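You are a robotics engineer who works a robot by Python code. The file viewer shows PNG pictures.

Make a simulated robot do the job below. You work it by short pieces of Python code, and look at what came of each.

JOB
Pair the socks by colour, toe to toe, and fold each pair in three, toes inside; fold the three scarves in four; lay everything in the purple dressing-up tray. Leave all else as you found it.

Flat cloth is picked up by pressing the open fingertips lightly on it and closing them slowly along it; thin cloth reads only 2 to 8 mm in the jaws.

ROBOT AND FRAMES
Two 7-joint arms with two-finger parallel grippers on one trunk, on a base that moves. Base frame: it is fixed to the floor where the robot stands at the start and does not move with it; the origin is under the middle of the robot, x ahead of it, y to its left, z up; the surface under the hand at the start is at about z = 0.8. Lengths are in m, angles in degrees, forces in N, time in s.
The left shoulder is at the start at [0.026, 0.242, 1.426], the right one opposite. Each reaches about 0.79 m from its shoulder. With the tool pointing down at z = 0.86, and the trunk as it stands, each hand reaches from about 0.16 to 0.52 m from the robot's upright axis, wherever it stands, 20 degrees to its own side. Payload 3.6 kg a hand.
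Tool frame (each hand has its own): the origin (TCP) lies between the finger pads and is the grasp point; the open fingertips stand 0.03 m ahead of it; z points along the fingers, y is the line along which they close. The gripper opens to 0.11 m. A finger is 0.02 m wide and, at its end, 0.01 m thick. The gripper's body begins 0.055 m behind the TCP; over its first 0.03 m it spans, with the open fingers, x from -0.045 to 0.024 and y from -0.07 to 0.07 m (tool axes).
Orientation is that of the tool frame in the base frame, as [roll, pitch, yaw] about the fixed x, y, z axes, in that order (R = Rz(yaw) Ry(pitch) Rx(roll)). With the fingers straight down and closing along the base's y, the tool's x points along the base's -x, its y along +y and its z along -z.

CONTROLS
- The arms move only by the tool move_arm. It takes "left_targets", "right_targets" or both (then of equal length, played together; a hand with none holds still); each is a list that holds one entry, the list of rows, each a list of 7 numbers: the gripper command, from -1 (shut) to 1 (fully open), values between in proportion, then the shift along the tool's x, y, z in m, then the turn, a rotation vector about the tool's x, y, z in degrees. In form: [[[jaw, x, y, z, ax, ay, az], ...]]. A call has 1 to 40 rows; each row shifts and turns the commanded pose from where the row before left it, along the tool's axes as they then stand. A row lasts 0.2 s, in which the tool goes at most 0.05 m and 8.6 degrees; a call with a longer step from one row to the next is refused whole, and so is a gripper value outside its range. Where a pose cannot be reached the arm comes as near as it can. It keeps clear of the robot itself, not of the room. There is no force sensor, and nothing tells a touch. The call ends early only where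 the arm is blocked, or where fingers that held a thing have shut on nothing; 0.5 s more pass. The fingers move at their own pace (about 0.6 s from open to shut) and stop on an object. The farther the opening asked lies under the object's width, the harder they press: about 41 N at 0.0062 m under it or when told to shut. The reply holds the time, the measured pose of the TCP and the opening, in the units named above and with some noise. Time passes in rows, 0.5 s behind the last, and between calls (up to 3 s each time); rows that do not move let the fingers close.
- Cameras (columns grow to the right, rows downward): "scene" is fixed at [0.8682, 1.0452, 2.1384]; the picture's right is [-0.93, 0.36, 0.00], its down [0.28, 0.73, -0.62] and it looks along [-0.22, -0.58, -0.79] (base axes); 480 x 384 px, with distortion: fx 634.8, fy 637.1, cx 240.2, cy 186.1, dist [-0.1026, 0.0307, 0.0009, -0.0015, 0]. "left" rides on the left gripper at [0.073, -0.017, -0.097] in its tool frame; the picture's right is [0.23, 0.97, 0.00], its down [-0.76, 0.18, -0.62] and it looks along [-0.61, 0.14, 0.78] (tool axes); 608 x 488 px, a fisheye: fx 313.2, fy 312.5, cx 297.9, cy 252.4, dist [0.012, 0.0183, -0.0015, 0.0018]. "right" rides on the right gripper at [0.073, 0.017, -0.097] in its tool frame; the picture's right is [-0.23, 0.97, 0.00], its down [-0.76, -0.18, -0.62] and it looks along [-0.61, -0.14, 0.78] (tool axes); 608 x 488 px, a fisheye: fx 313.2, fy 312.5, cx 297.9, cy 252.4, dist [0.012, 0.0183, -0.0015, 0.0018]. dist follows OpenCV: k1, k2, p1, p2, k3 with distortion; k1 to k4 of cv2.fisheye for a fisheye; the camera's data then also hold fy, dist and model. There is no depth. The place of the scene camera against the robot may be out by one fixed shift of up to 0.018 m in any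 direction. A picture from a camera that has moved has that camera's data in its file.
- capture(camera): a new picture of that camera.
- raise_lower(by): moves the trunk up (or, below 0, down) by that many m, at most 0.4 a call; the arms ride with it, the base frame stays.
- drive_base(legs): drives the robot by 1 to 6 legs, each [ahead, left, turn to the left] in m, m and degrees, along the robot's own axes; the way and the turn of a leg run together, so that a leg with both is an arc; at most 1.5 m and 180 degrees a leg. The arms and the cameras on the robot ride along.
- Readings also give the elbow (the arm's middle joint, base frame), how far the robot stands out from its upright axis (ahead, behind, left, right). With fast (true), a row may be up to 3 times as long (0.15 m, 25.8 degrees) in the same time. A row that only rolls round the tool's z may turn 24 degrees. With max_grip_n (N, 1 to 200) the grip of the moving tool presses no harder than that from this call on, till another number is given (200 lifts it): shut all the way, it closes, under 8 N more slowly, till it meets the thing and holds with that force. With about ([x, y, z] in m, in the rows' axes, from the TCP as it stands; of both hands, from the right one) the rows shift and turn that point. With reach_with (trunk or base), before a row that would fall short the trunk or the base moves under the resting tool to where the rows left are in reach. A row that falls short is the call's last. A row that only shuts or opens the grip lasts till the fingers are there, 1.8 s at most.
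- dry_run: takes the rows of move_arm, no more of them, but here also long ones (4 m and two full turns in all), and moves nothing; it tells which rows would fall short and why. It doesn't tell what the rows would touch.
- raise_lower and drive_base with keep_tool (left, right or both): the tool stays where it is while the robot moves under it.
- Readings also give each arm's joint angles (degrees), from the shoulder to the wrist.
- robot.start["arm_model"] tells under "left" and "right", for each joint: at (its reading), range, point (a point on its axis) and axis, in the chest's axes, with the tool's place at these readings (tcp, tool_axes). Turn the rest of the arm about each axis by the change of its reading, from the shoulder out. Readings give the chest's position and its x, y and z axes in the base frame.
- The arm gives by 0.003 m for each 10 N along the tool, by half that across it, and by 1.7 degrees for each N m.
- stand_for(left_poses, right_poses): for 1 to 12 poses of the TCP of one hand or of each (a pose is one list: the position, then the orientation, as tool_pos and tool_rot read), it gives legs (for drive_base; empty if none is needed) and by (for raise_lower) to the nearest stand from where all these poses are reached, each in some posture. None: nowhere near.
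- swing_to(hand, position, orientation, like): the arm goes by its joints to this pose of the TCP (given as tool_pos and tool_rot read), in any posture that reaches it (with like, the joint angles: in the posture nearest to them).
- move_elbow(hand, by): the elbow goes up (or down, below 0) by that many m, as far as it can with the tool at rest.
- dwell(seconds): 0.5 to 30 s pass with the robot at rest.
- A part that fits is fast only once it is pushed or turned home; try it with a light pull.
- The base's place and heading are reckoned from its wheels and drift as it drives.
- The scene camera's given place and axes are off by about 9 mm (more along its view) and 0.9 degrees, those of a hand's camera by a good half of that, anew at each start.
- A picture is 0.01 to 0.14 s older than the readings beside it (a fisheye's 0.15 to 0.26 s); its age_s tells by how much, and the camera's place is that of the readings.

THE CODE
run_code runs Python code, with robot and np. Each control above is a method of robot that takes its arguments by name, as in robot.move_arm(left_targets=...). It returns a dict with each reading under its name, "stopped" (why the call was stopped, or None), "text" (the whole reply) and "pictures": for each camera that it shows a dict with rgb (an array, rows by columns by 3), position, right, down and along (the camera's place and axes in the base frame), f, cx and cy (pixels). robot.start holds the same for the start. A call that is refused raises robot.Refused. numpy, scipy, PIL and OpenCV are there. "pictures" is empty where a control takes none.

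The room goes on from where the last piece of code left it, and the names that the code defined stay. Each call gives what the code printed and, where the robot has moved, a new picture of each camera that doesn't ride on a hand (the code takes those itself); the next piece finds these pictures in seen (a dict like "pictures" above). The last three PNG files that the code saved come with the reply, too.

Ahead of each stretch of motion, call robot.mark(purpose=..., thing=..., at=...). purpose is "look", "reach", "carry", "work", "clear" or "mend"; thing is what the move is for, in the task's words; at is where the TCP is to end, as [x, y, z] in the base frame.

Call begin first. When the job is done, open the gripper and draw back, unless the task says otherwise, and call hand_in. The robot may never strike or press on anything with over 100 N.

Request:
begin()

```text
The code runs in /workdir/runs/start0.
t: 0.0
left_tool_pos: [0.3699, 0.1892, 0.9884]
left_tool_rot: [180.0, 0.4, -179.7]
left_finger_gap: 0.11
left_joint angles: [6.9, -2.4, -7.3, 101.5, 49.8, -136.7, 58.9]
left_elbow: [0.087, 0.225, 1.1191]
right_tool_pos: [0.3901, -0.1355, 1.0122]
right_tool_rot: [-179.9, -0.2, 179.7]
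right_finger_gap: 0.11
right_joint angles: [75.9, 29.5, -112.4, 97.3, -129.3, 74.4, -125.6]
right_elbow: [0.298, -0.372, 1.341]
trunk travel left (down, up): [-0.54, 0.223]
robot x, y, heading: [-0.0003, -0.0023, -0.0]
stands out: [0.45, 0.28, 0.3, 0.44]
chest position: [0.0067, -0.0, 1.4263]
chest axes: [[0.9998, 0.0, -0.0174], [0.0, 1.0, 0.0], [0.0174, 0.0, 0.9998]]
at 0 s; pictures: scene
```

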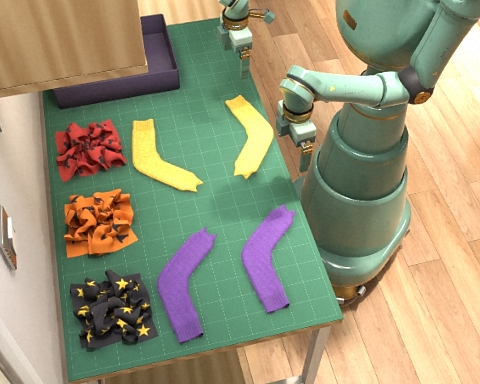

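```python
import numpy as np, cv2, json
from PIL import Image
print({k:(v if k not in('pictures','arm_model','text') else '...') for k,v in robot.start.items()})
print(robot.start['arm_model'])
P={}
for c in ['scene','left','right']:
    r=robot.capture(camera=c)
    p=r['pictures'][c]; P[c]=p
    print(c,{k:v for k,v in p.items() if k!='rgb'})
    im=Image.fromarray(p['rgb'])
    s=3 if c=='scene' else 2
    im.resize((im.width*s,im.height*s),Image.LANCZOS).save(f'{c}0.png')
```

```text
{'stopped': None, 'text': '...', 't': 0.0, 'left_tool_pos': [0.3699, 0.1892, 0.9884], 'left_tool_rot': [180.0, 0.4, -179.7], 'left_finger_gap': 0.11, 'left_joint angles': [6.9, -2.4, -7.3, 101.5, 49.8, -136.7, 58.9], 'left_elbow': [0.087, 0.225, 1.1191], 'right_tool_pos': [0.3901, -0.1355, 1.0122], 'right_tool_rot': [-179.9, -0.2, 179.7], 'right_finger_gap': 0.11, 'right_joint angles': [75.9, 29.5, -112.4, 97.3, -129.3, 74.4, -125.6], 'right_elbow': [0.298, -0.372, 1.341], 'trunk travel left (down, up)': [-0.54, 0.223], 'robot x, y, heading': [-0.0003, -0.0023, -0.0], 'stands out': [0.45, 0.28, 0.3, 0.44], 'chest position': [0.0067, -0.0, 1.4263], 'chest axes': [[0.9998, 0.0, -0.0174], [0.0, 1.0, 0.0], [0.0174, 0.0, 0.9998]], 'pictures': '...', 'arm_model': '...'}
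{'left': {'at': [6.87, -2.43, -7.32, 101.47, 49.77, -136.71, 58.87], 'range': [[-66.0, 170.0], [-23.0, 147.0], [-147.0, 147.0], [2.0, 144.0], [-164.0, 164.0], [-164.0, 164.0], [-172.0, 172.0]], 'point': [[0.0195, 0.1737, 0.0002], [0.0195, 0.2418, 0.0002], [0.0307, 0.2378, -0.0926], [0.0856, 0.2248, -0.3056], [0.1814, 0.2121, -0.3038], [0.3656, 0.1894, -0.2413], [0.367, 0.1894, -0.2963]], 'axis': [[0.0, -1.0, 0.0], [0.9928, 0.0, 0.12], [-0.1199, 0.0425, 0.9919], [-0.1315, -0.991, 0.0266], [-0.9405, 0.1162, -0.3192], [-0.7511, -0.4518, 0.4814], [-0.025, -0.0002, 0.9997]], 'slides': [False, False, False, False, False, False, False], 'tcp': [0.3704, 0.1894, -0.4312], 'tool_axes': [[-0.9997, -0.0055, -0.025], [-0.0055, 1.0, 0.0001], [0.025, 0.0002, -0.9997]]}, 'right': {'at': [75.92, 29.51, -112.4, 97.33, -129.34, 74.45, -125.6], 'range': [[-66.0, 170.0], [-23.0, 147.0], [-147.0, 147.0], [2.0, 144.0], [-164.0, 164.0], [-164.0, 164.0], [-172.0, 172.0]], 'point': [[0.0195, -0.1736, 0.0003], [0.0195, -0.2417, 0.0003], [0.0985, -0.2878, -0.0195], [0.293, -0.3719, -0.0797], [0.3408, -0.3038, -0.129], [0.3875, -0.1352, -0.217], [0.3883, -0.1353, -0.272]], 'axis': [[0.0, -1.0, 0.0], [-0.2429, 0.0, -0.97], [0.8442, -0.4926, -0.2114], [0.4067, 0.3316, 0.8513], [0.2387, 0.8609, -0.4494], [-0.6944, 0.507, -0.5106], [0.0137, -0.0017, -0.9999]], 'slides': [False, False, False, False, False, False, False], 'tcp': [0.3901, -0.1355, -0.407], 'tool_axes': [[-0.9999, 0.0054, -0.0137], [0.0054, 1.0, -0.0016], [0.0137, -0.0017, -0.9999]]}}
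scene {'position': array([0.8682, 1.0452, 2.1384]), 'right': array([-0.9326,  0.3609,  0.    ]), 'down': array([ 0.2834,  0.7324, -0.6191]), 'along': array([-0.2234, -0.5774, -0.7853]), 'f': 634.8, 'cx': 240.2, 'cy': 186.1, 'fy': 637.1, 'dist': array([-0.1026,  0.0307,  0.0009, -0.0015,  0.    ]), 'model': 'radial', 'age_s': 0.079}
left {'position': array([0.2956, 0.1721, 1.0835]), 'right': array([-0.2339,  0.9723, -0.0021]), 'down': array([0.7565, 0.1833, 0.6279]), 'along': array([ 0.6108,  0.1453, -0.7783]), 'f': 313.2, 'cx': 297.9, 'cy': 252.4, 'fy': 312.5, 'dist': array([ 0.012 ,  0.0183, -0.0015,  0.0018]), 'model': 'fisheye', 'age_s': 0.236}
right {'position': array([ 0.3176, -0.1176,  1.1101]), 'right': array([ 0.2311,  0.9729, -0.0034]), 'down': array([ 0.7641, -0.1793,  0.6197]), 'along': array([ 0.6023, -0.1458, -0.7849]), 'f': 313.2, 'cx': 297.9, 'cy': 252.4, 'fy': 312.5, 'dist': array([ 0.012 ,  0.0183, -0.0015,  0.0018]), 'model': 'fisheye', 'age_s': 0.193}
at 0 s; pictures: scene0.png, left0.png, right0.png
```

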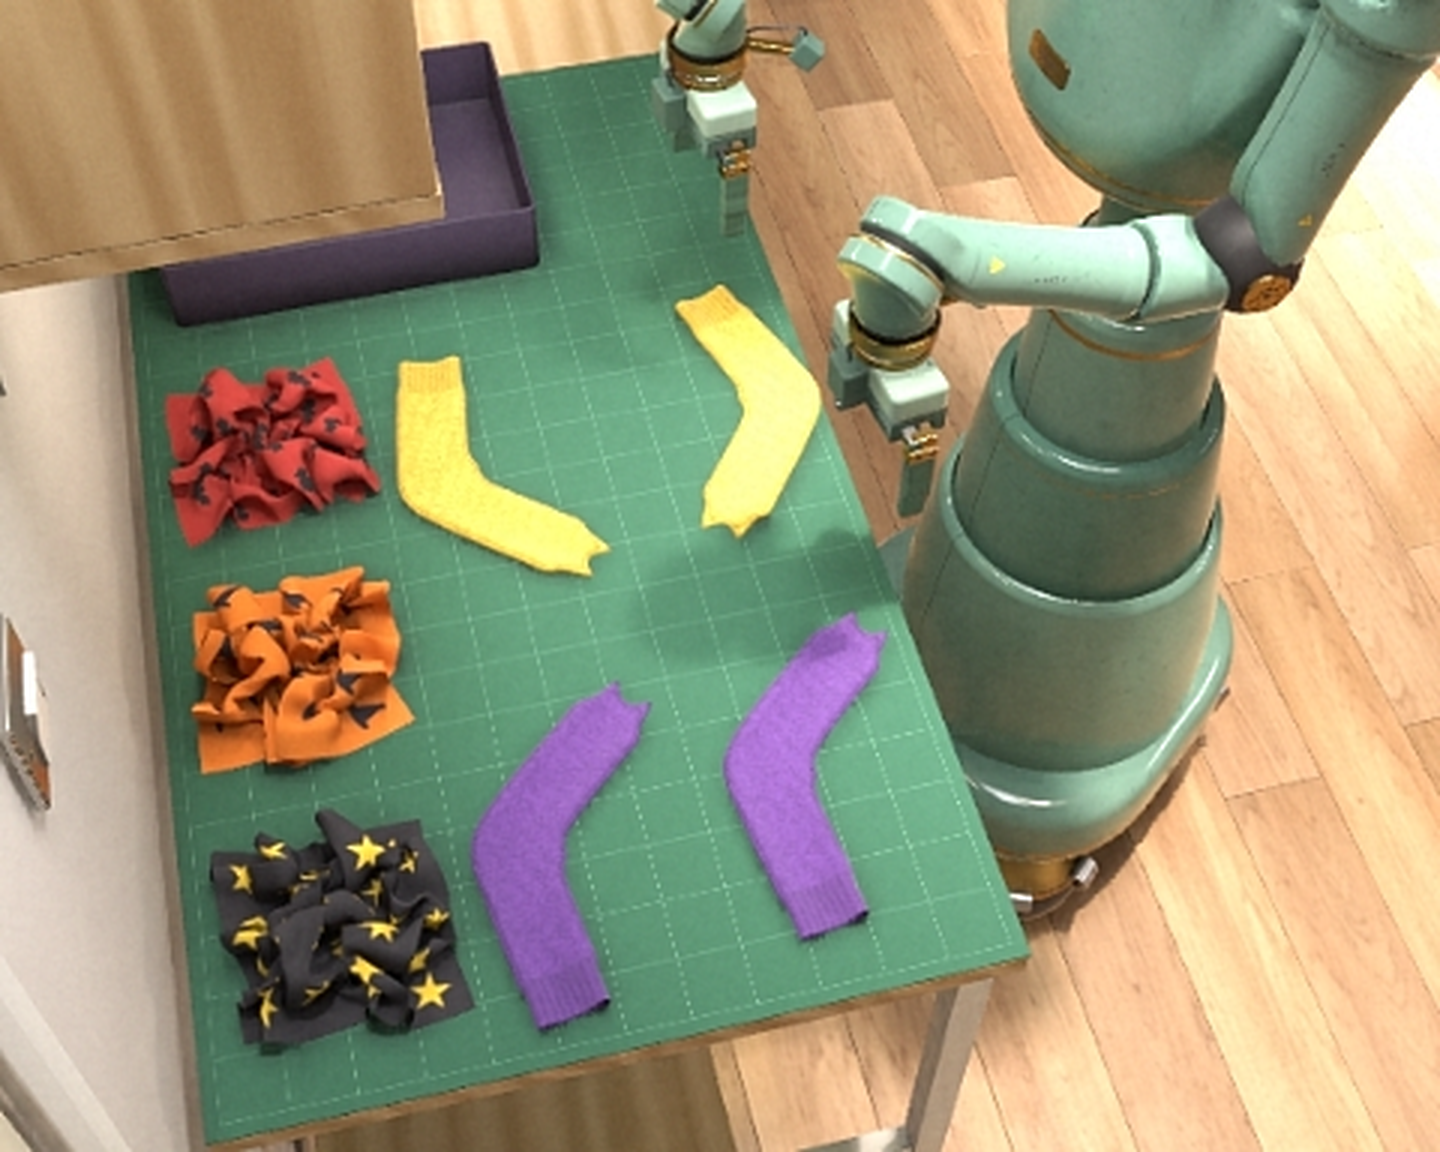

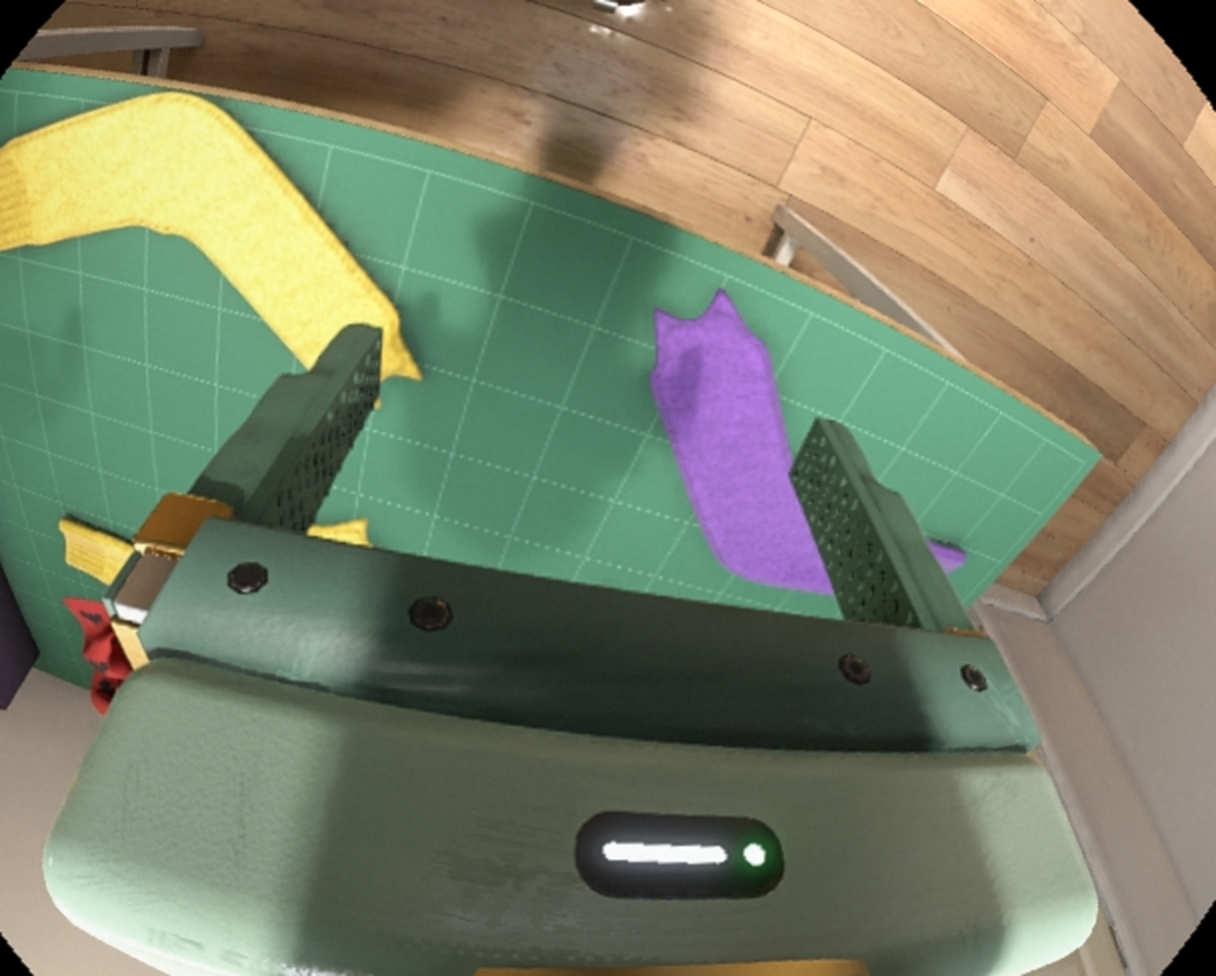

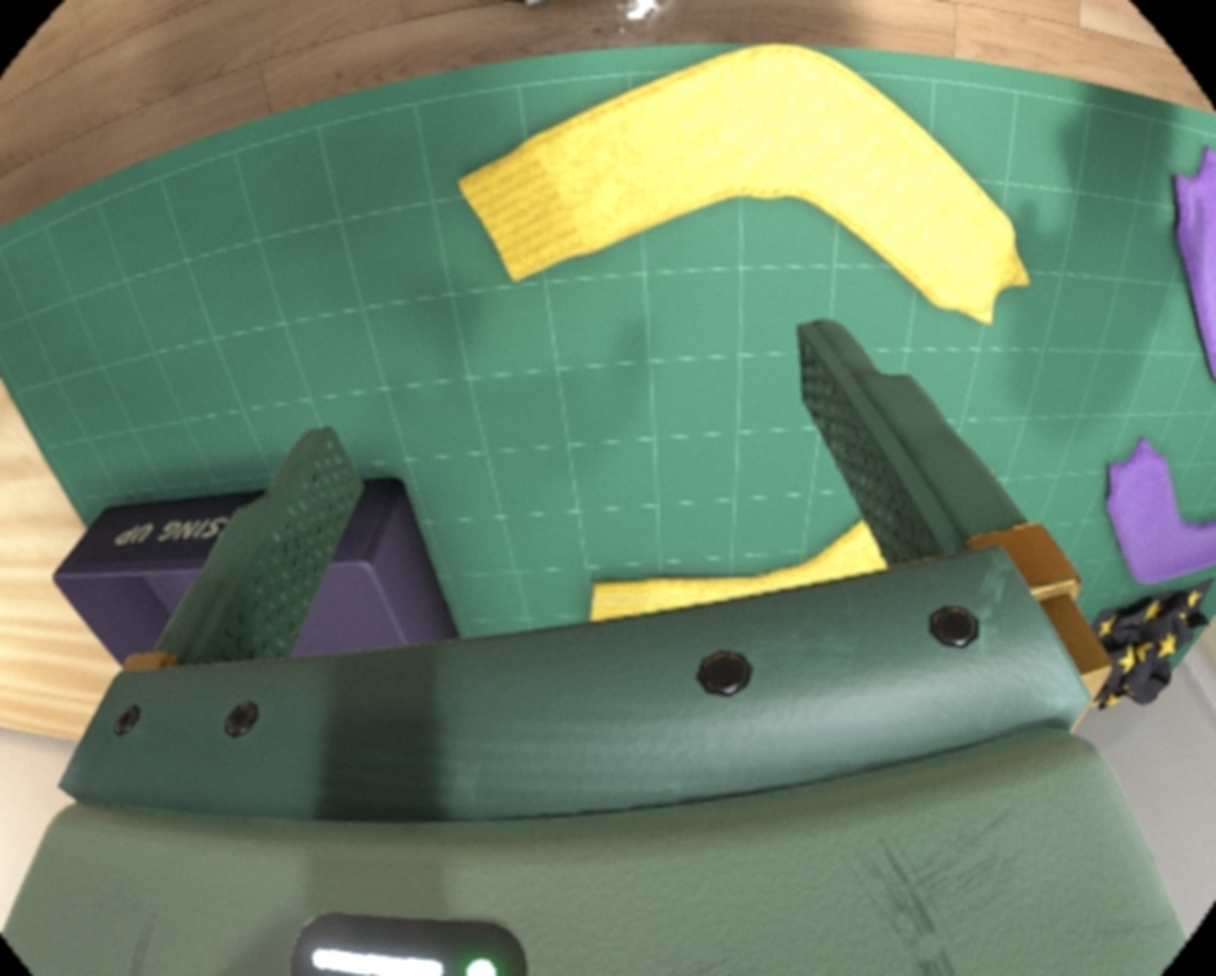

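```python
from scipy.spatial.transform import Rotation as Rot
from PIL import ImageDraw
def camR(p): return np.array([p['right'],p['down'],p['along']],float)
def proj(p,X):
    X=np.asarray(X,float); sh=X.shape[:-1]
    c=(X.reshape(-1,3)-p['position'])@camR(p).T
    d=p['dist']
    if p['model']=='fisheye':
        r=np.hypot(c[:,0],c[:,1]); th=np.arctan2(r,c[:,2])
        td=th*(1+d[0]*th**2+d[1]*th**4+d[2]*th**6+d[3]*th**8)
        x=c[:,0]/(r+1e-12)*td; y=c[:,1]/(r+1e-12)*td
    else:
        a=c[:,0]/c[:,2]; b=c[:,1]/c[:,2]; r2=a*a+b*b
        k=1+d[0]*r2+d[1]*r2**2+d[4]*r2**3
        x=a*k+2*d[2]*a*b+d[3]*(r2+2*a*a); y=b*k+d[2]*(r2+2*b*b)+2*d[3]*a*b
    return np.stack([x*p['f']+p['cx'],y*p['fy']+p['cy']],-1).reshape(sh+(2,))
def ray(p,uv):
    uv=np.asarray(uv,float).reshape(-1,1,2)
    K=np.array([[p['f'],0,p['cx']],[0,p['fy'],p['cy']],[0,0,1]])
    if p['model']=='fisheye':
        x=(uv[:,0,0]-p['cx'])/p['f']; y=(uv[:,0,1]-p['cy'])/p['fy']; td=np.hypot(x,y); th=td.copy(); d=p['dist']
        for _ in range(30):
            th=td/(1+d[0]*th**2+d[1]*th**4+d[2]*th**6+d[3]*th**8)
        v=np.stack([x/(td+1e-12)*np.sin(th),y/(td+1e-12)*np.sin(th),np.cos(th)],-1)
    else:
        n=cv2.undistortPoints(uv,K,np.array(p['dist'],float))[:,0]
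        v=np.c_[n,np.ones(len(n))]
    v=v@camR(p); return v/np.linalg.norm(v,axis=1,keepdims=True)
def hit(p,uv,z=0.8):
    v=ray(p,uv); t=(z-p['position'][2])/v[:,2]
    return p['position']+v*t[:,None]
def topview(p,z=0.8,xr=(0.2,0.95),yr=(-0.7,0.7),s=1000,grid=0.1):
    # image up = +x, image left = +y
    xs=np.arange(xr[1],xr[0],-1/s); ys=np.arange(yr[1],yr[0],-1/s)
    Y,X=np.meshgrid(ys,xs)
    uv=proj(p,np.stack([X,Y,np.full_like(X,z)],-1)).astype(np.float32)
    im=cv2.remap(p['rgb'],uv[...,0],uv[...,1],cv2.INTER_CUBIC)
    im=Image.fromarray(im)
    if grid:
        d=ImageDraw.Draw(im)
        for x in np.arange(np.ceil(xr[0]/grid)*grid,xr[1],grid):
            for y in np.arange(np.ceil(yr[0]/grid)*grid,yr[1],grid):
                u=(yr[1]-y)*s; v=(xr[1]-x)*s
                d.line([u-4,v,u+4,v],fill=(0,255,255)); d.line([u,v-4,u,v+4],fill=(0,255,255))
        for x in np.arange(np.ceil(xr[0]/grid)*grid,xr[1],grid): d.text((2,(xr[1]-x)*s),f'{x:.2f}',fill=(255,255,255))
        for y in np.arange(np.ceil(yr[0]/grid)*grid,yr[1],grid): d.text(((yr[1]-y)*s,2),f'{y:.2f}',fill=(255,255,255))
    return im
for c in P: topview(P[c]).save(f'top_{c}.png')
```

```text
at 0 s; pictures: top_scene.png, top_left.png, top_right.png
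```

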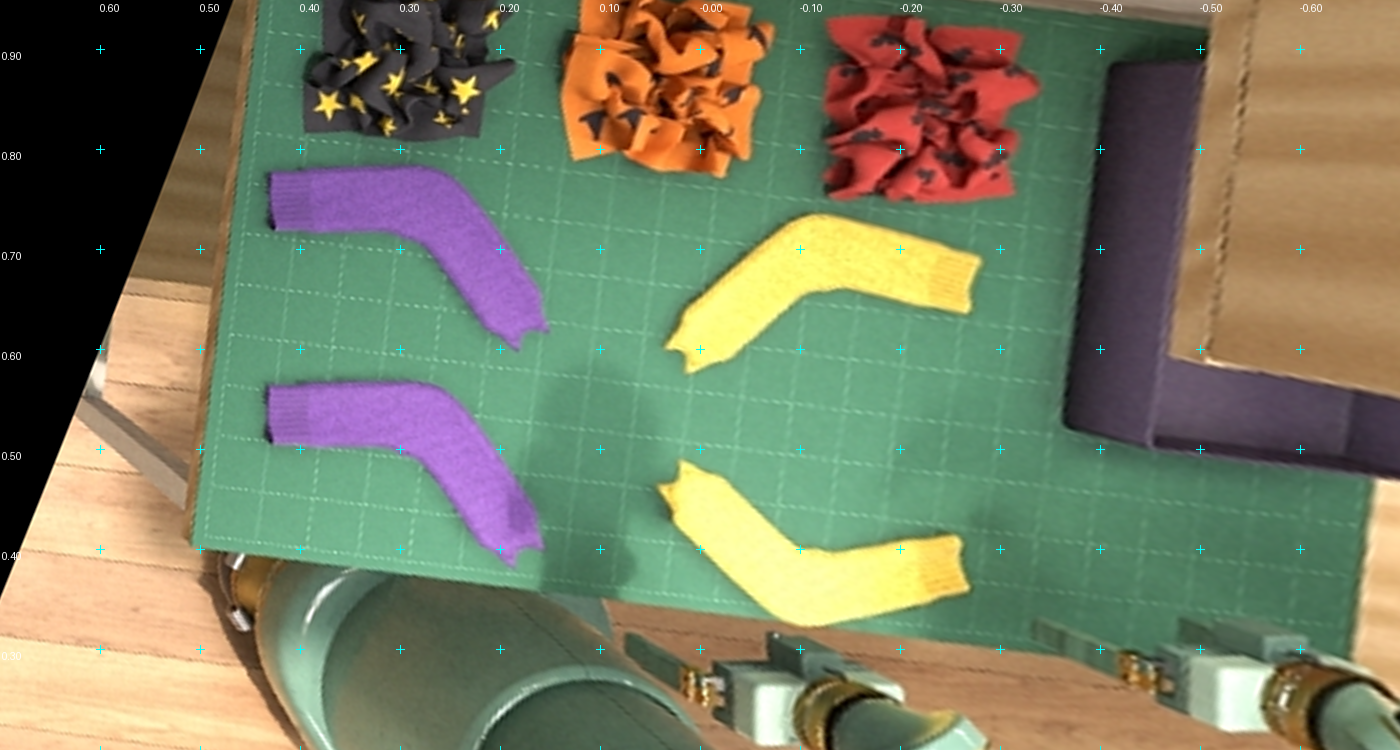

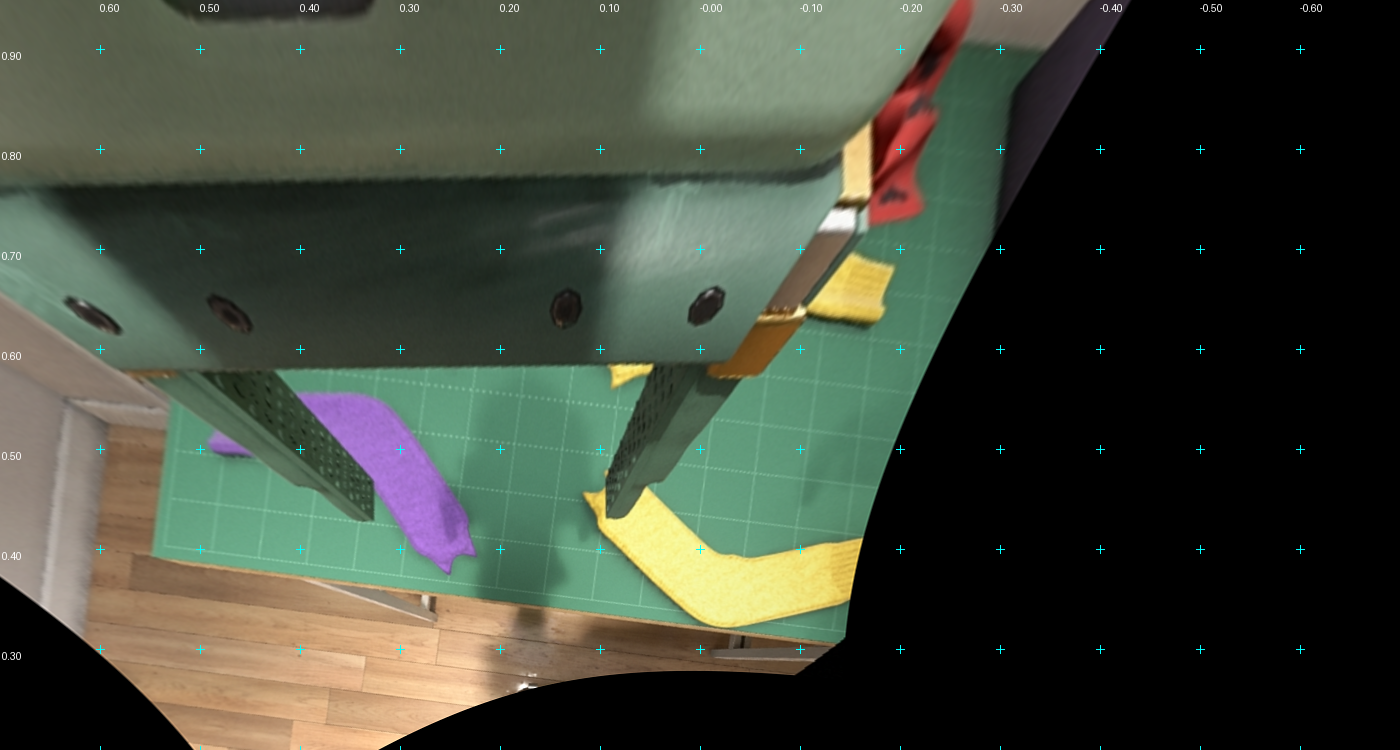

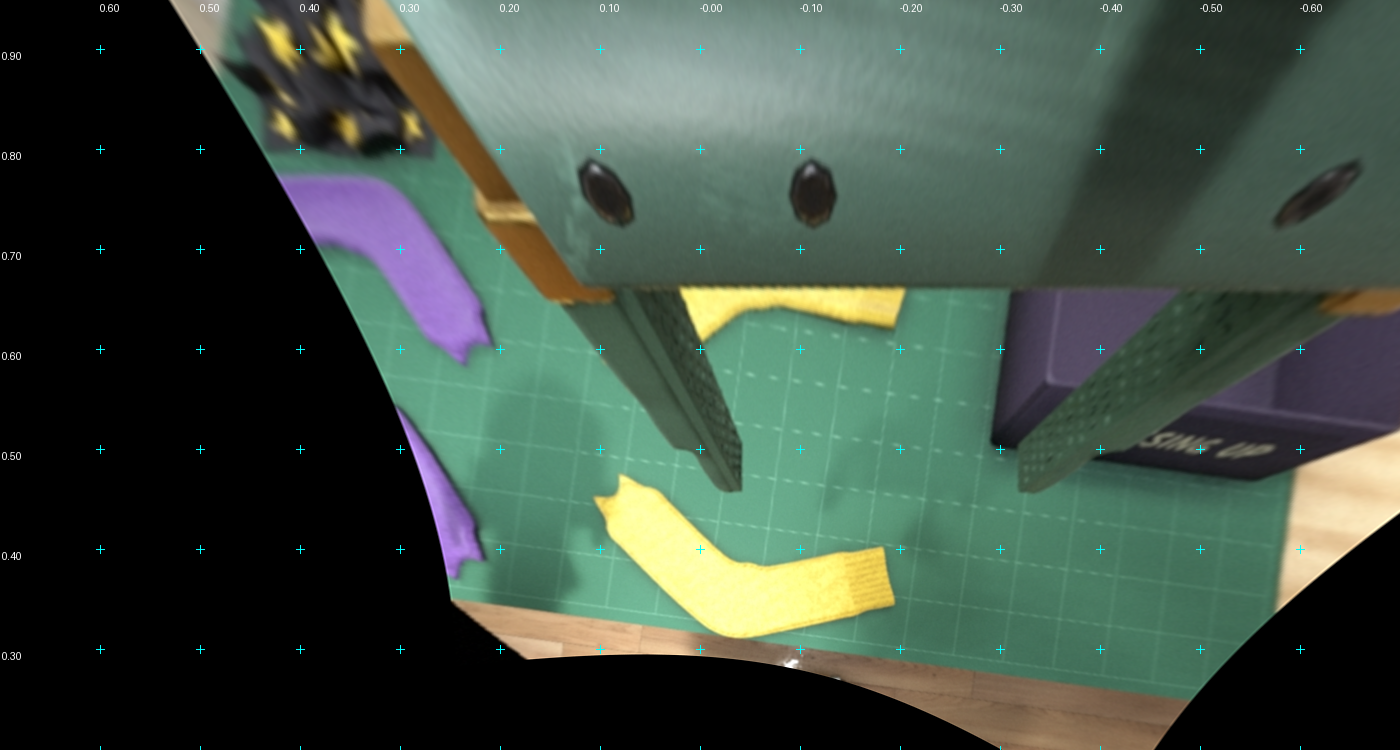

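```python
def crop(p,box,s=6,name=None,step=10):
    im=Image.fromarray(p['rgb'] if isinstance(p,dict) else p).crop(box)
    im=im.resize((im.width*s,im.height*s),Image.BICUBIC)
    d=ImageDraw.Draw(im)
    for x in range(int(np.ceil(box[0]/step)*step),box[2],step):
        u=(x-box[0]+0.5)*s; d.line([u,0,u,6],fill=(255,255,255)); 
        if x%(2*step)==0: d.text((u+2,6),str(x),fill=(255,255,255))
    for y in range(int(np.ceil(box[1]/step)*step),box[3],step):
        v=(y-box[1]+0.5)*s; d.line([0,v,6,v],fill=(255,255,255)); 
        if y%(2*step)==0: d.text((8,v),str(y),fill=(255,255,255))
    if name: im.save(name)
    return im
# average several frames for less grain
def cap(c,n=1):
    ps=[robot.capture(camera=c)['pictures'][c] for _ in range(n)]
    p=dict(ps[-1]); p['rgb']=np.mean([q['rgb'].astype(float) for q in ps],0).round().astype(np.uint8); return p
P={c:cap(c,4) for c in ['scene','left','right']}
crop(P['scene'],(120,80,360,360),5,'a.png')
crop(P['left'],(0,20,608,330),2,'b.png',20)
crop(P['right'],(0,10,608,330),2,'c.png',20)
print(robot.capture(camera='scene')['text'])
```

```text
taken
at 0 s; pictures: a.png, b.png, c.png
```

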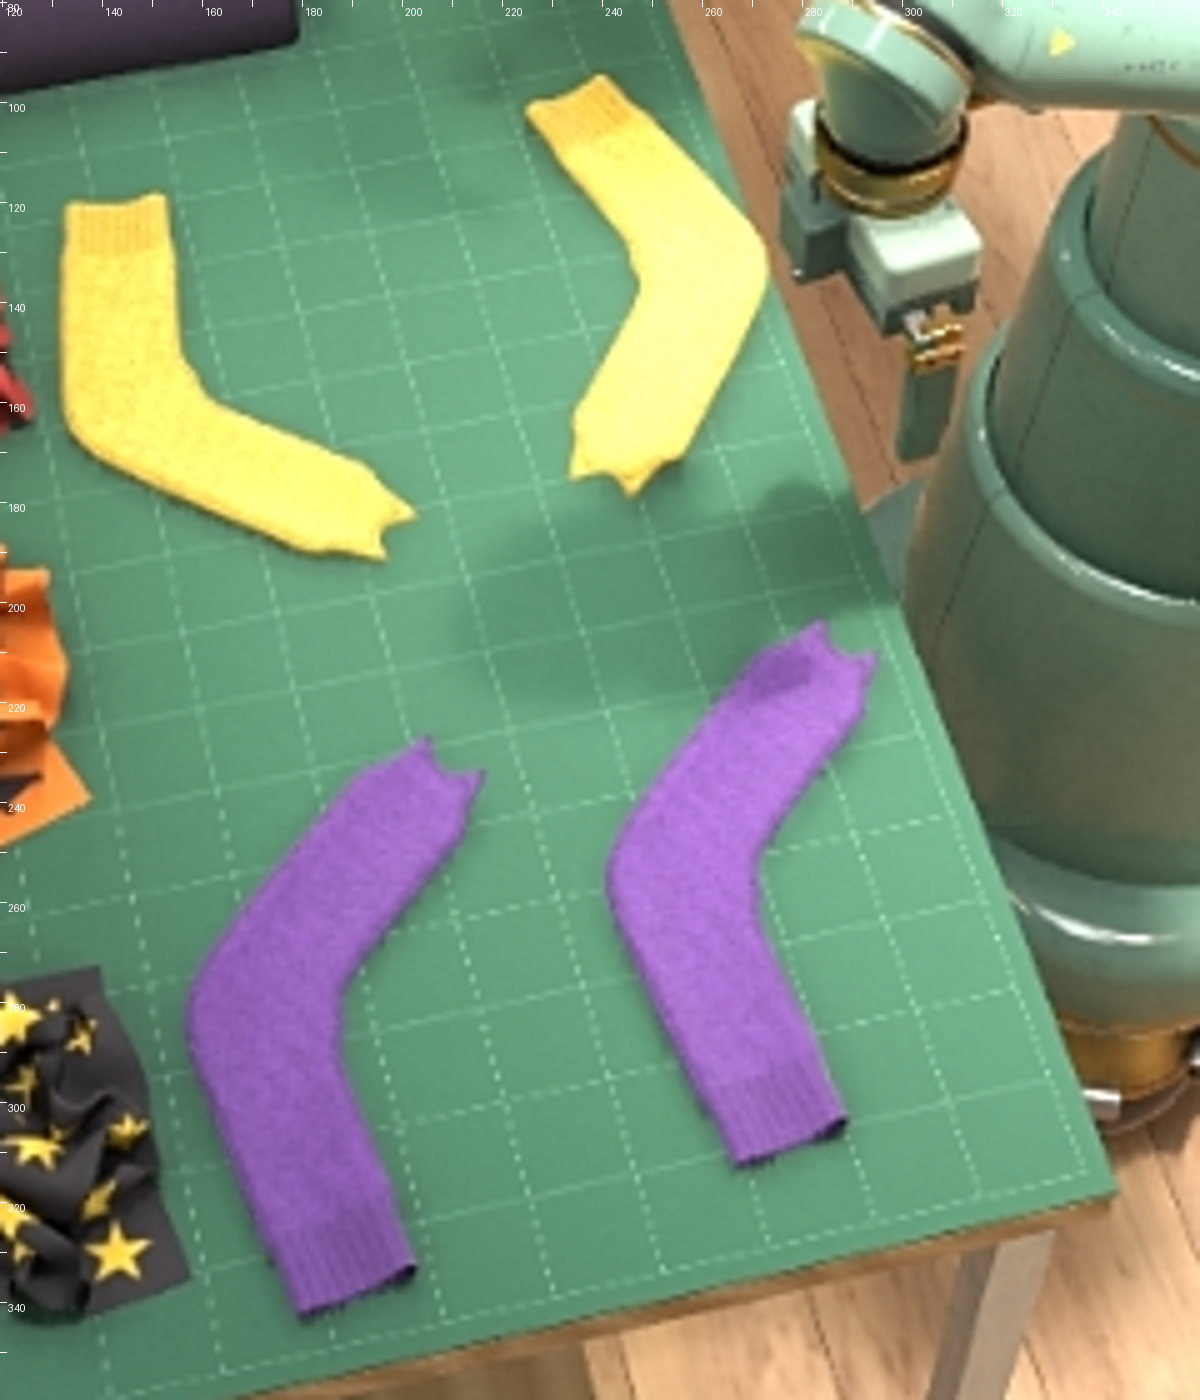

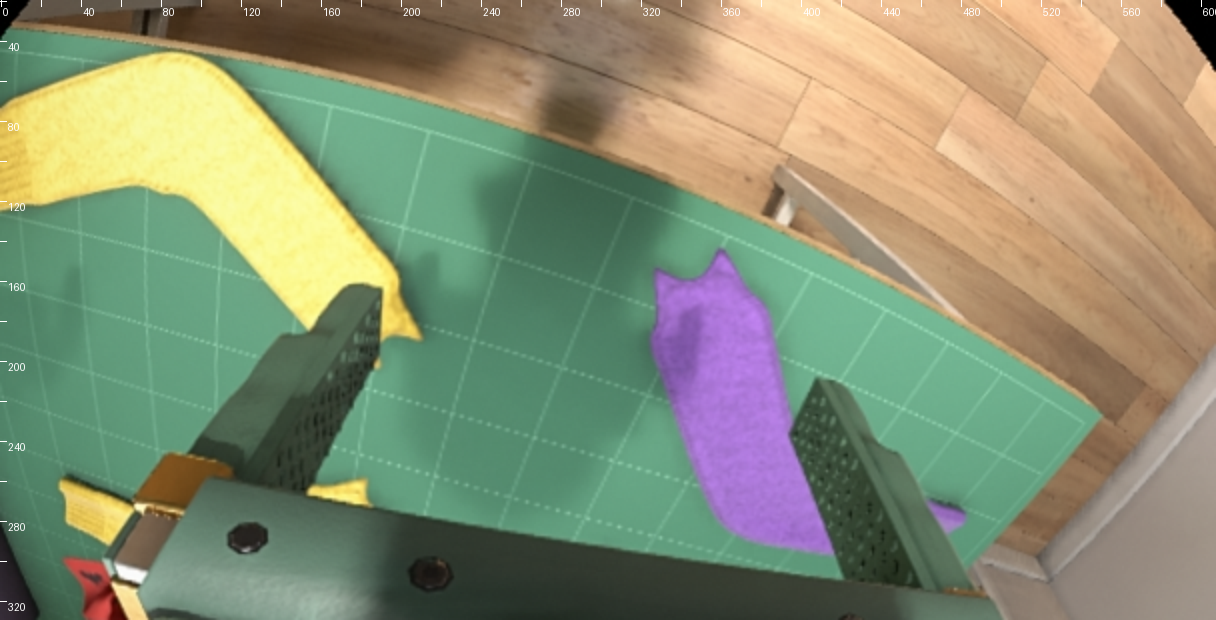

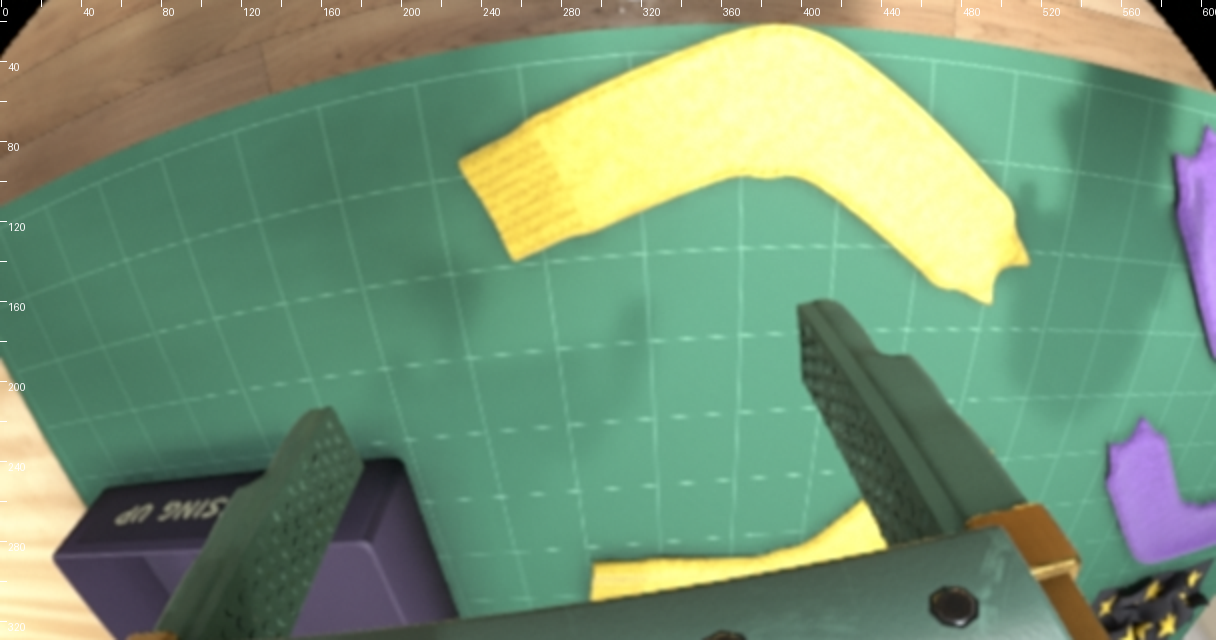

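```python
from scipy.optimize import least_squares
S=lambda u,v:(120+u/5-.5,80+v/5-.5); L=lambda u,v:(u/2-.5,20+v/2-.5); Rr=lambda u,v:(u/2-.5,10+v/2-.5)
obs={'yA':dict(scene=S(632,495),left=L(422,340),right=Rr(1029,264)),
'yB':dict(scene=S(571,478),left=L(378,367),right=Rr(990,303)),
'yCi':dict(scene=S(527,106),right=Rr(515,261)),'yCo':dict(scene=S(602,76),right=Rr(460,162)),
'yfT':dict(scene=S(416,516),left=L(366,480)),
'yfCn':dict(scene=S(163,196),left=L(61,479),right=Rr(594,564)),
'yfCf':dict(scene=S(67,205),left=L(68,521)),
'pA':dict(scene=S(824,621),left=L(657,269),right=Rr(1175,155)),
'pB':dict(scene=S(879,655),left=L(722,249),right=Rr(1209,126)),
'pfA':dict(scene=S(429,737),right=Rr(1110,445)),'pfB':dict(scene=S(485,771),right=Rr(1144,419)),
'corner':dict(scene=S(1118,1192),left=L(1102,416)),
'tray':dict(scene=S(298,38),right=Rr(402,460))}
def adj(p,d):
    q=dict(p); Rm=Rot.from_rotvec(d[3:6]).as_matrix(); C=camR(p)
    C=Rm@C  # rotation in the camera's own axes
    q['position']=np.array(p['position'])+camR(p).T@d[:3]; q['right'],q['down'],q['along']=C; return q
names=list(obs); cams=['scene','left','right']
def res(x,show=False):
    z=x[0]; D={c:x[1+6*i:7+6*i] for i,c in enumerate(cams)}; Q={c:adj(P[c],D[c]) for c in cams}; r=[]
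    for i,n in enumerate(names):
        X=np.r_[x[19+2*i:21+2*i],z+(0 if n in('corner','tray') else 0.003)]
        for c,uv in obs[n].items():
            e=(proj(Q[c],X)-uv); r+=list(e/0.7)
            if show: print(n,c,X.round(3),e.round(1))
    r+=list(D['scene'][:3]/0.009)+list(D['scene'][3:]/np.radians(0.7))
    for c in('left','right'): r+=list(D[c][:3]/0.004)+list(D[c][3:]/np.radians(0.45))
    return np.array(r)
x0=np.r_[0.8,np.zeros(18),np.concatenate([hit(P['scene'],obs[n]['scene'])[0,:2] for n in names])]
s=least_squares(res,x0); res(s.x,True); print(s.x[0],s.cost)
for i,c in enumerate(cams): print(c,s.x[1+6*i:4+6*i].round(4),np.degrees(s.x[4+6*i:7+6*i]).round(2))
print(np.sqrt(np.diag(np.linalg.inv(s.jac.T@s.jac)))[0])
```

```text
yA scene [0.457 0.111 0.796] [-0.3  0.6]
yA left [0.457 0.111 0.796] [ 0.  -0.5]
yA right [0.457 0.111 0.796] [-0.1  0.3]
yB scene [0.479 0.086 0.796] [ 0.6 -0.4]
yB left [0.479 0.086 0.796] [-0.8  0.1]
yB right [0.479 0.086 0.796] [1.  0.3]
yCi scene [ 0.407 -0.177  0.796] [-0.5  0.8]
yCi right [ 0.407 -0.177  0.796] [-0.2 -0.2]
yCo scene [ 0.35  -0.189  0.796] [ 1.  -0.6]
yCo right [ 0.35  -0.189  0.796] [0.1 0.3]
yfT scene [0.565 0.08  0.796] [ 0.7 -0.3]
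yfT left [0.565 0.08  0.796] [-0.1  0.5]
yfCn scene [ 0.626 -0.189  0.796] [-0.6  0.2]
yfCn left [ 0.626 -0.189  0.796] [ 0.3 -0.4]
yfCn right [ 0.626 -0.189  0.796] [-0.2 -0.1]
yfCf scene [ 0.678 -0.202  0.796] [-0.1 -0.1]
yfCf left [ 0.678 -0.202  0.796] [ 0.1 -0.1]
pA scene [0.393 0.221 0.796] [0.2 0.1]
pA left [0.393 0.221 0.796] [-0.   0.2]
pA right [0.393 0.221 0.796] [-0.1 -0.1]
pB scene [0.374 0.25  0.796] [ 0.2 -0.5]
pB left [0.374 0.25  0.796] [0.3 0.2]
pB right [0.374 0.25  0.796] [-0.4  0. ]
pfA scene [0.608 0.214 0.796] [-0.1  0.1]
pfA right [0.608 0.214 0.796] [-0.1 -0.1]
pfB scene [0.589 0.244 0.796] [-0.2  0.2]
pfB right [0.589 0.244 0.796] [-0.2 -0.2]
corner scene [0.397 0.563 0.793] [-0.4  0. ]
corner left [0.397 0.563 0.793] [ 0.2 -0.1]
tray scene [ 0.512 -0.287  0.793] [-0.5 -0.1]
tray right [ 0.512 -0.287  0.793] [ 0.  -0.2]
0.7928271821157097 16.97792611408845
scene [ 0.0045  0.009  -0.0039] [ 1.34 -0.94 -0.04]
left [-0.0056 -0.0005 -0.0067] [-0.22 -0.15 -0.58]
right [ 0.0051 -0.001   0.0049] [ 0.   -0.06  0.06]
0.0039549503763898685
at 0 s; pictures: none, as the robot has not moved
```

```python
CAL={c:s.x[1+6*i:7+6*i].copy() for i,c in enumerate(cams)}; ZT=0.794
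def cap(c,n=1):
    ps=[robot.capture(camera=c)['pictures'][c] for _ in range(n)]
    p=dict(ps[-1]); p['rgb']=np.mean([q['rgb'].astype(float) for q in ps],0).round().astype(np.uint8); p['raw']=dict(p); return {**adj(p,CAL[c]),'name':c}
Q={c:cap(c,6) for c in cams}
topview(Q['scene'],ZT,(0.2,1.1),(-0.8,0.7),1000).save('a.png')
crop(Q['scene'],(40,100,160,360),5,'b.png')
crop(Q['scene'],(0,0,260,130),5,'c.png')
```

```text
at 0 s; pictures: a.png, b.png, c.png
```

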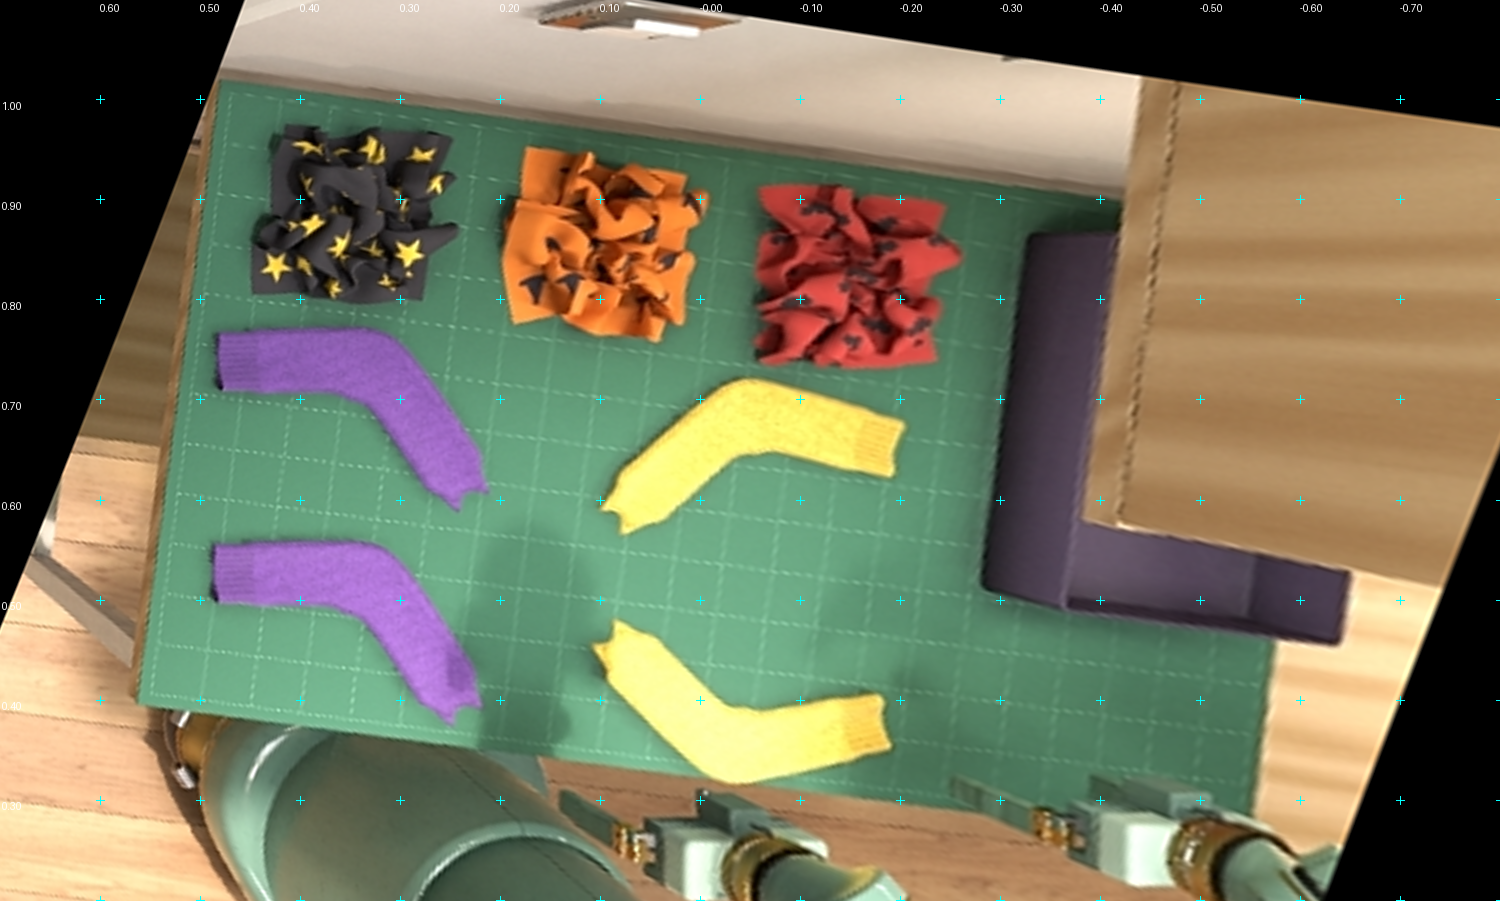

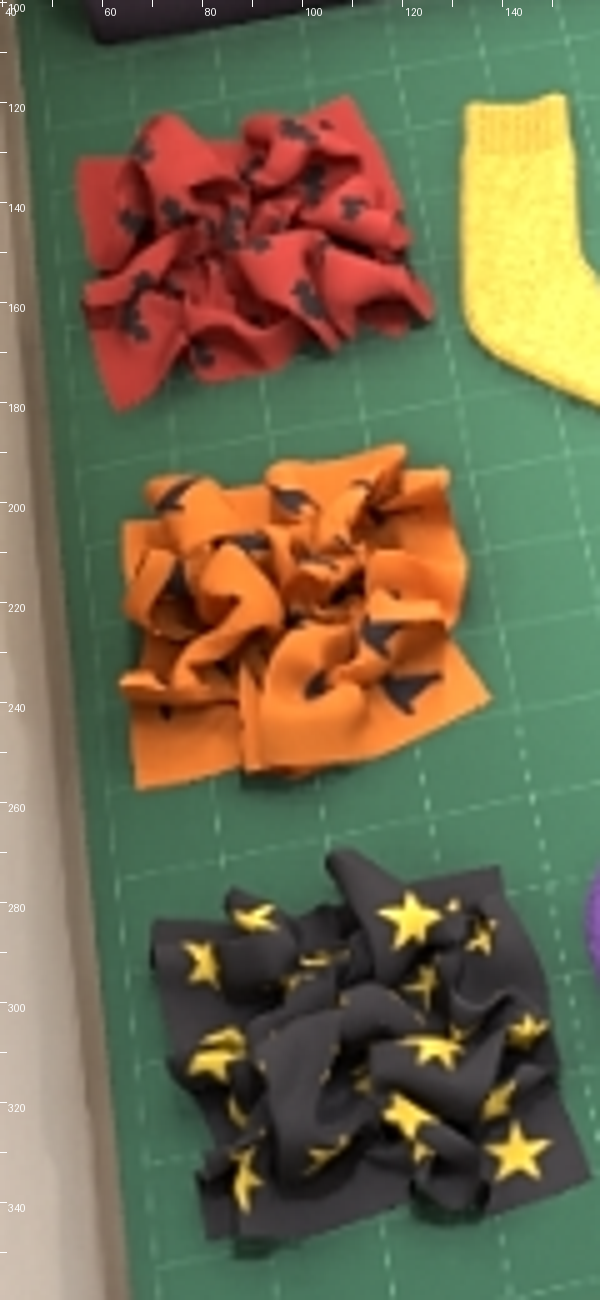

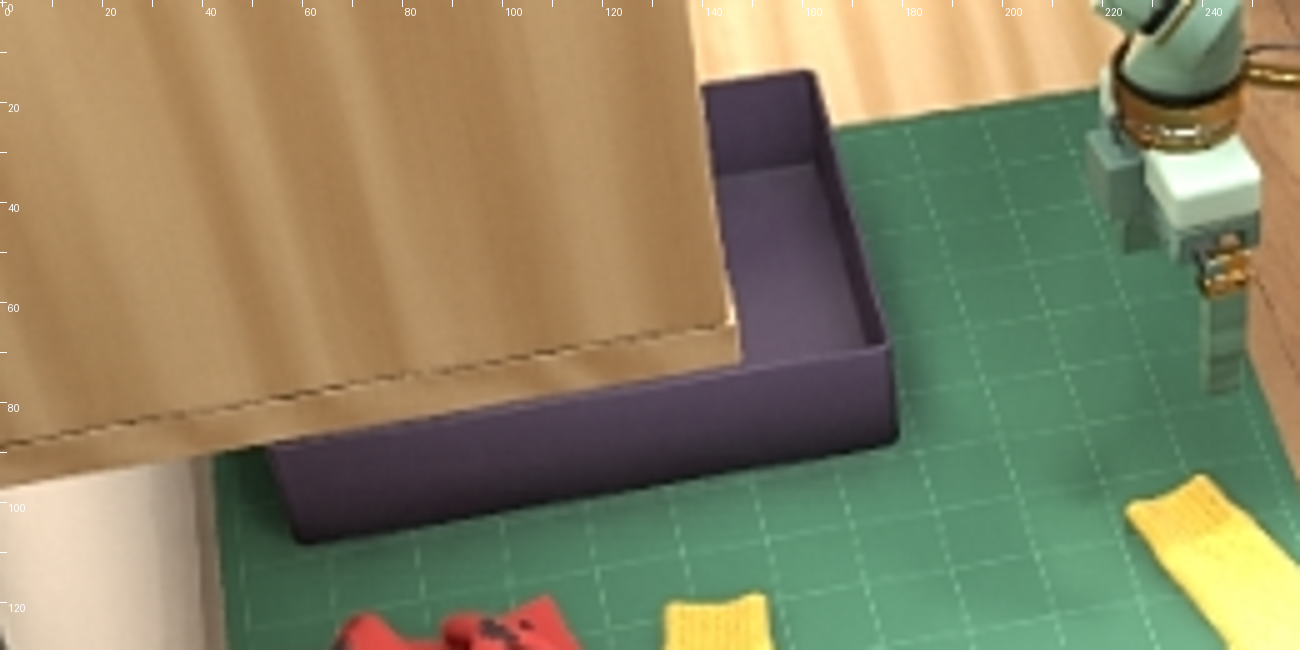

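```python
p=Q['scene']; sc=3
im=Image.fromarray(p['rgb']).resize((480*sc,384*sc),Image.LANCZOS); d=ImageDraw.Draw(im)
def poly(d,p,X,col,sc=sc,off=(0,0)):
    uv=(proj(p,np.array(X))+0.5-off)*sc; d.line([tuple(a) for a in uv],fill=col,width=1)
th=np.linspace(0,2*np.pi,80)
for z,r,col in[(0.25,0.28,'red'),(0.4,0.2,'yellow'),(0.6,0.18,'yellow'),(0.8,0.15,'blue'),(1.0,0.12,'magenta'),(1.2,0.14,'white')]:
    poly(d,p,np.c_[r*np.cos(th),r*np.sin(th),0*th+z],col)
im.save('a.png')
f3=lambda u,v:(u/3-.5,v/3-.5)
print('front edge',hit(p,[f3(1028,960),f3(880,548),f3(775,283),f3(745,215)],ZT).round(3))
print('left edge',hit(p,[f3(1028,960),f3(207,1143)],ZT).round(3))
print('back edge',hit(p,[f3(207,1143),f3(165,700),f3(128,290)],ZT).round(3))
print('right edge',hit(p,[(167,25),(219,17)],ZT).round(3))
print('tray bottom',hit(p,[(179,87.5),(59,108.5),(162,32.5)],ZT).round(3))
for h in(.07,.08,.09): print('tray top',h,hit(p,[(177.5,68),(53.5,88.5),(162,13.5)],ZT+h).round(3))
for z in(1.2,1.3,1.4,1.5): print('cab',z,hit(p,[(147.5,71.5),(0,96.5)],z).round(3))
pr=Q['right']; f2=lambda u,v:(u/2-.5,v/2-.5)
print(hit(pr,[f2(402,480),f2(103,509)],ZT).round(3))
for h in(.07,.08,.09): print('tray top',h,hit(pr,[f2(372,562),f2(54,576)],ZT+h).round(3))
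```

```text
front edge [[ 0.401  0.566  0.794]
 [ 0.342  0.164  0.794]
 [ 0.302 -0.173  0.794]
 [ 0.293 -0.275  0.794]]
left edge [[0.401 0.566 0.794]
 [1.02  0.479 0.794]]
back edge [[ 1.02   0.479  0.794]
 [ 0.967  0.092  0.794]
 [ 0.904 -0.398  0.794]]
right edge [[ 0.457 -0.575  0.794]
 [ 0.283 -0.552  0.794]]
tray bottom [[ 0.512 -0.283  0.794]
 [ 0.867 -0.329  0.794]
 [ 0.484 -0.545  0.794]]
tray top 0.07 [[ 0.509 -0.292  0.864]
 [ 0.866 -0.341  0.864]
 [ 0.476 -0.55   0.864]]
tray top 0.08 [[ 0.512 -0.281  0.874]
 [ 0.866 -0.33   0.874]
 [ 0.479 -0.538  0.874]]
tray top 0.09 [[ 0.515 -0.271  0.884]
 [ 0.866 -0.319  0.884]
 [ 0.482 -0.525  0.884]]
cab 1.2 [[0.667 0.051 1.2  ]
 [0.976 0.009 1.2  ]]
cab 1.3 [[0.689 0.159 1.3  ]
 [0.964 0.121 1.3  ]]
cab 1.4 [[0.71  0.266 1.4  ]
 [0.953 0.233 1.4  ]]
cab 1.5 [[0.731 0.373 1.5  ]
 [0.941 0.345 1.5  ]]
[[ 0.512 -0.286  0.794]
 [ 0.474 -0.556  0.794]]
tray top 0.07 [[ 0.517 -0.289  0.864]
 [ 0.48  -0.565  0.864]]
tray top 0.08 [[ 0.509 -0.281  0.874]
 [ 0.473 -0.546  0.874]]
tray top 0.09 [[ 0.501 -0.274  0.884]
 [ 0.467 -0.527  0.884]]
at 0 s; pictures: a.png
```

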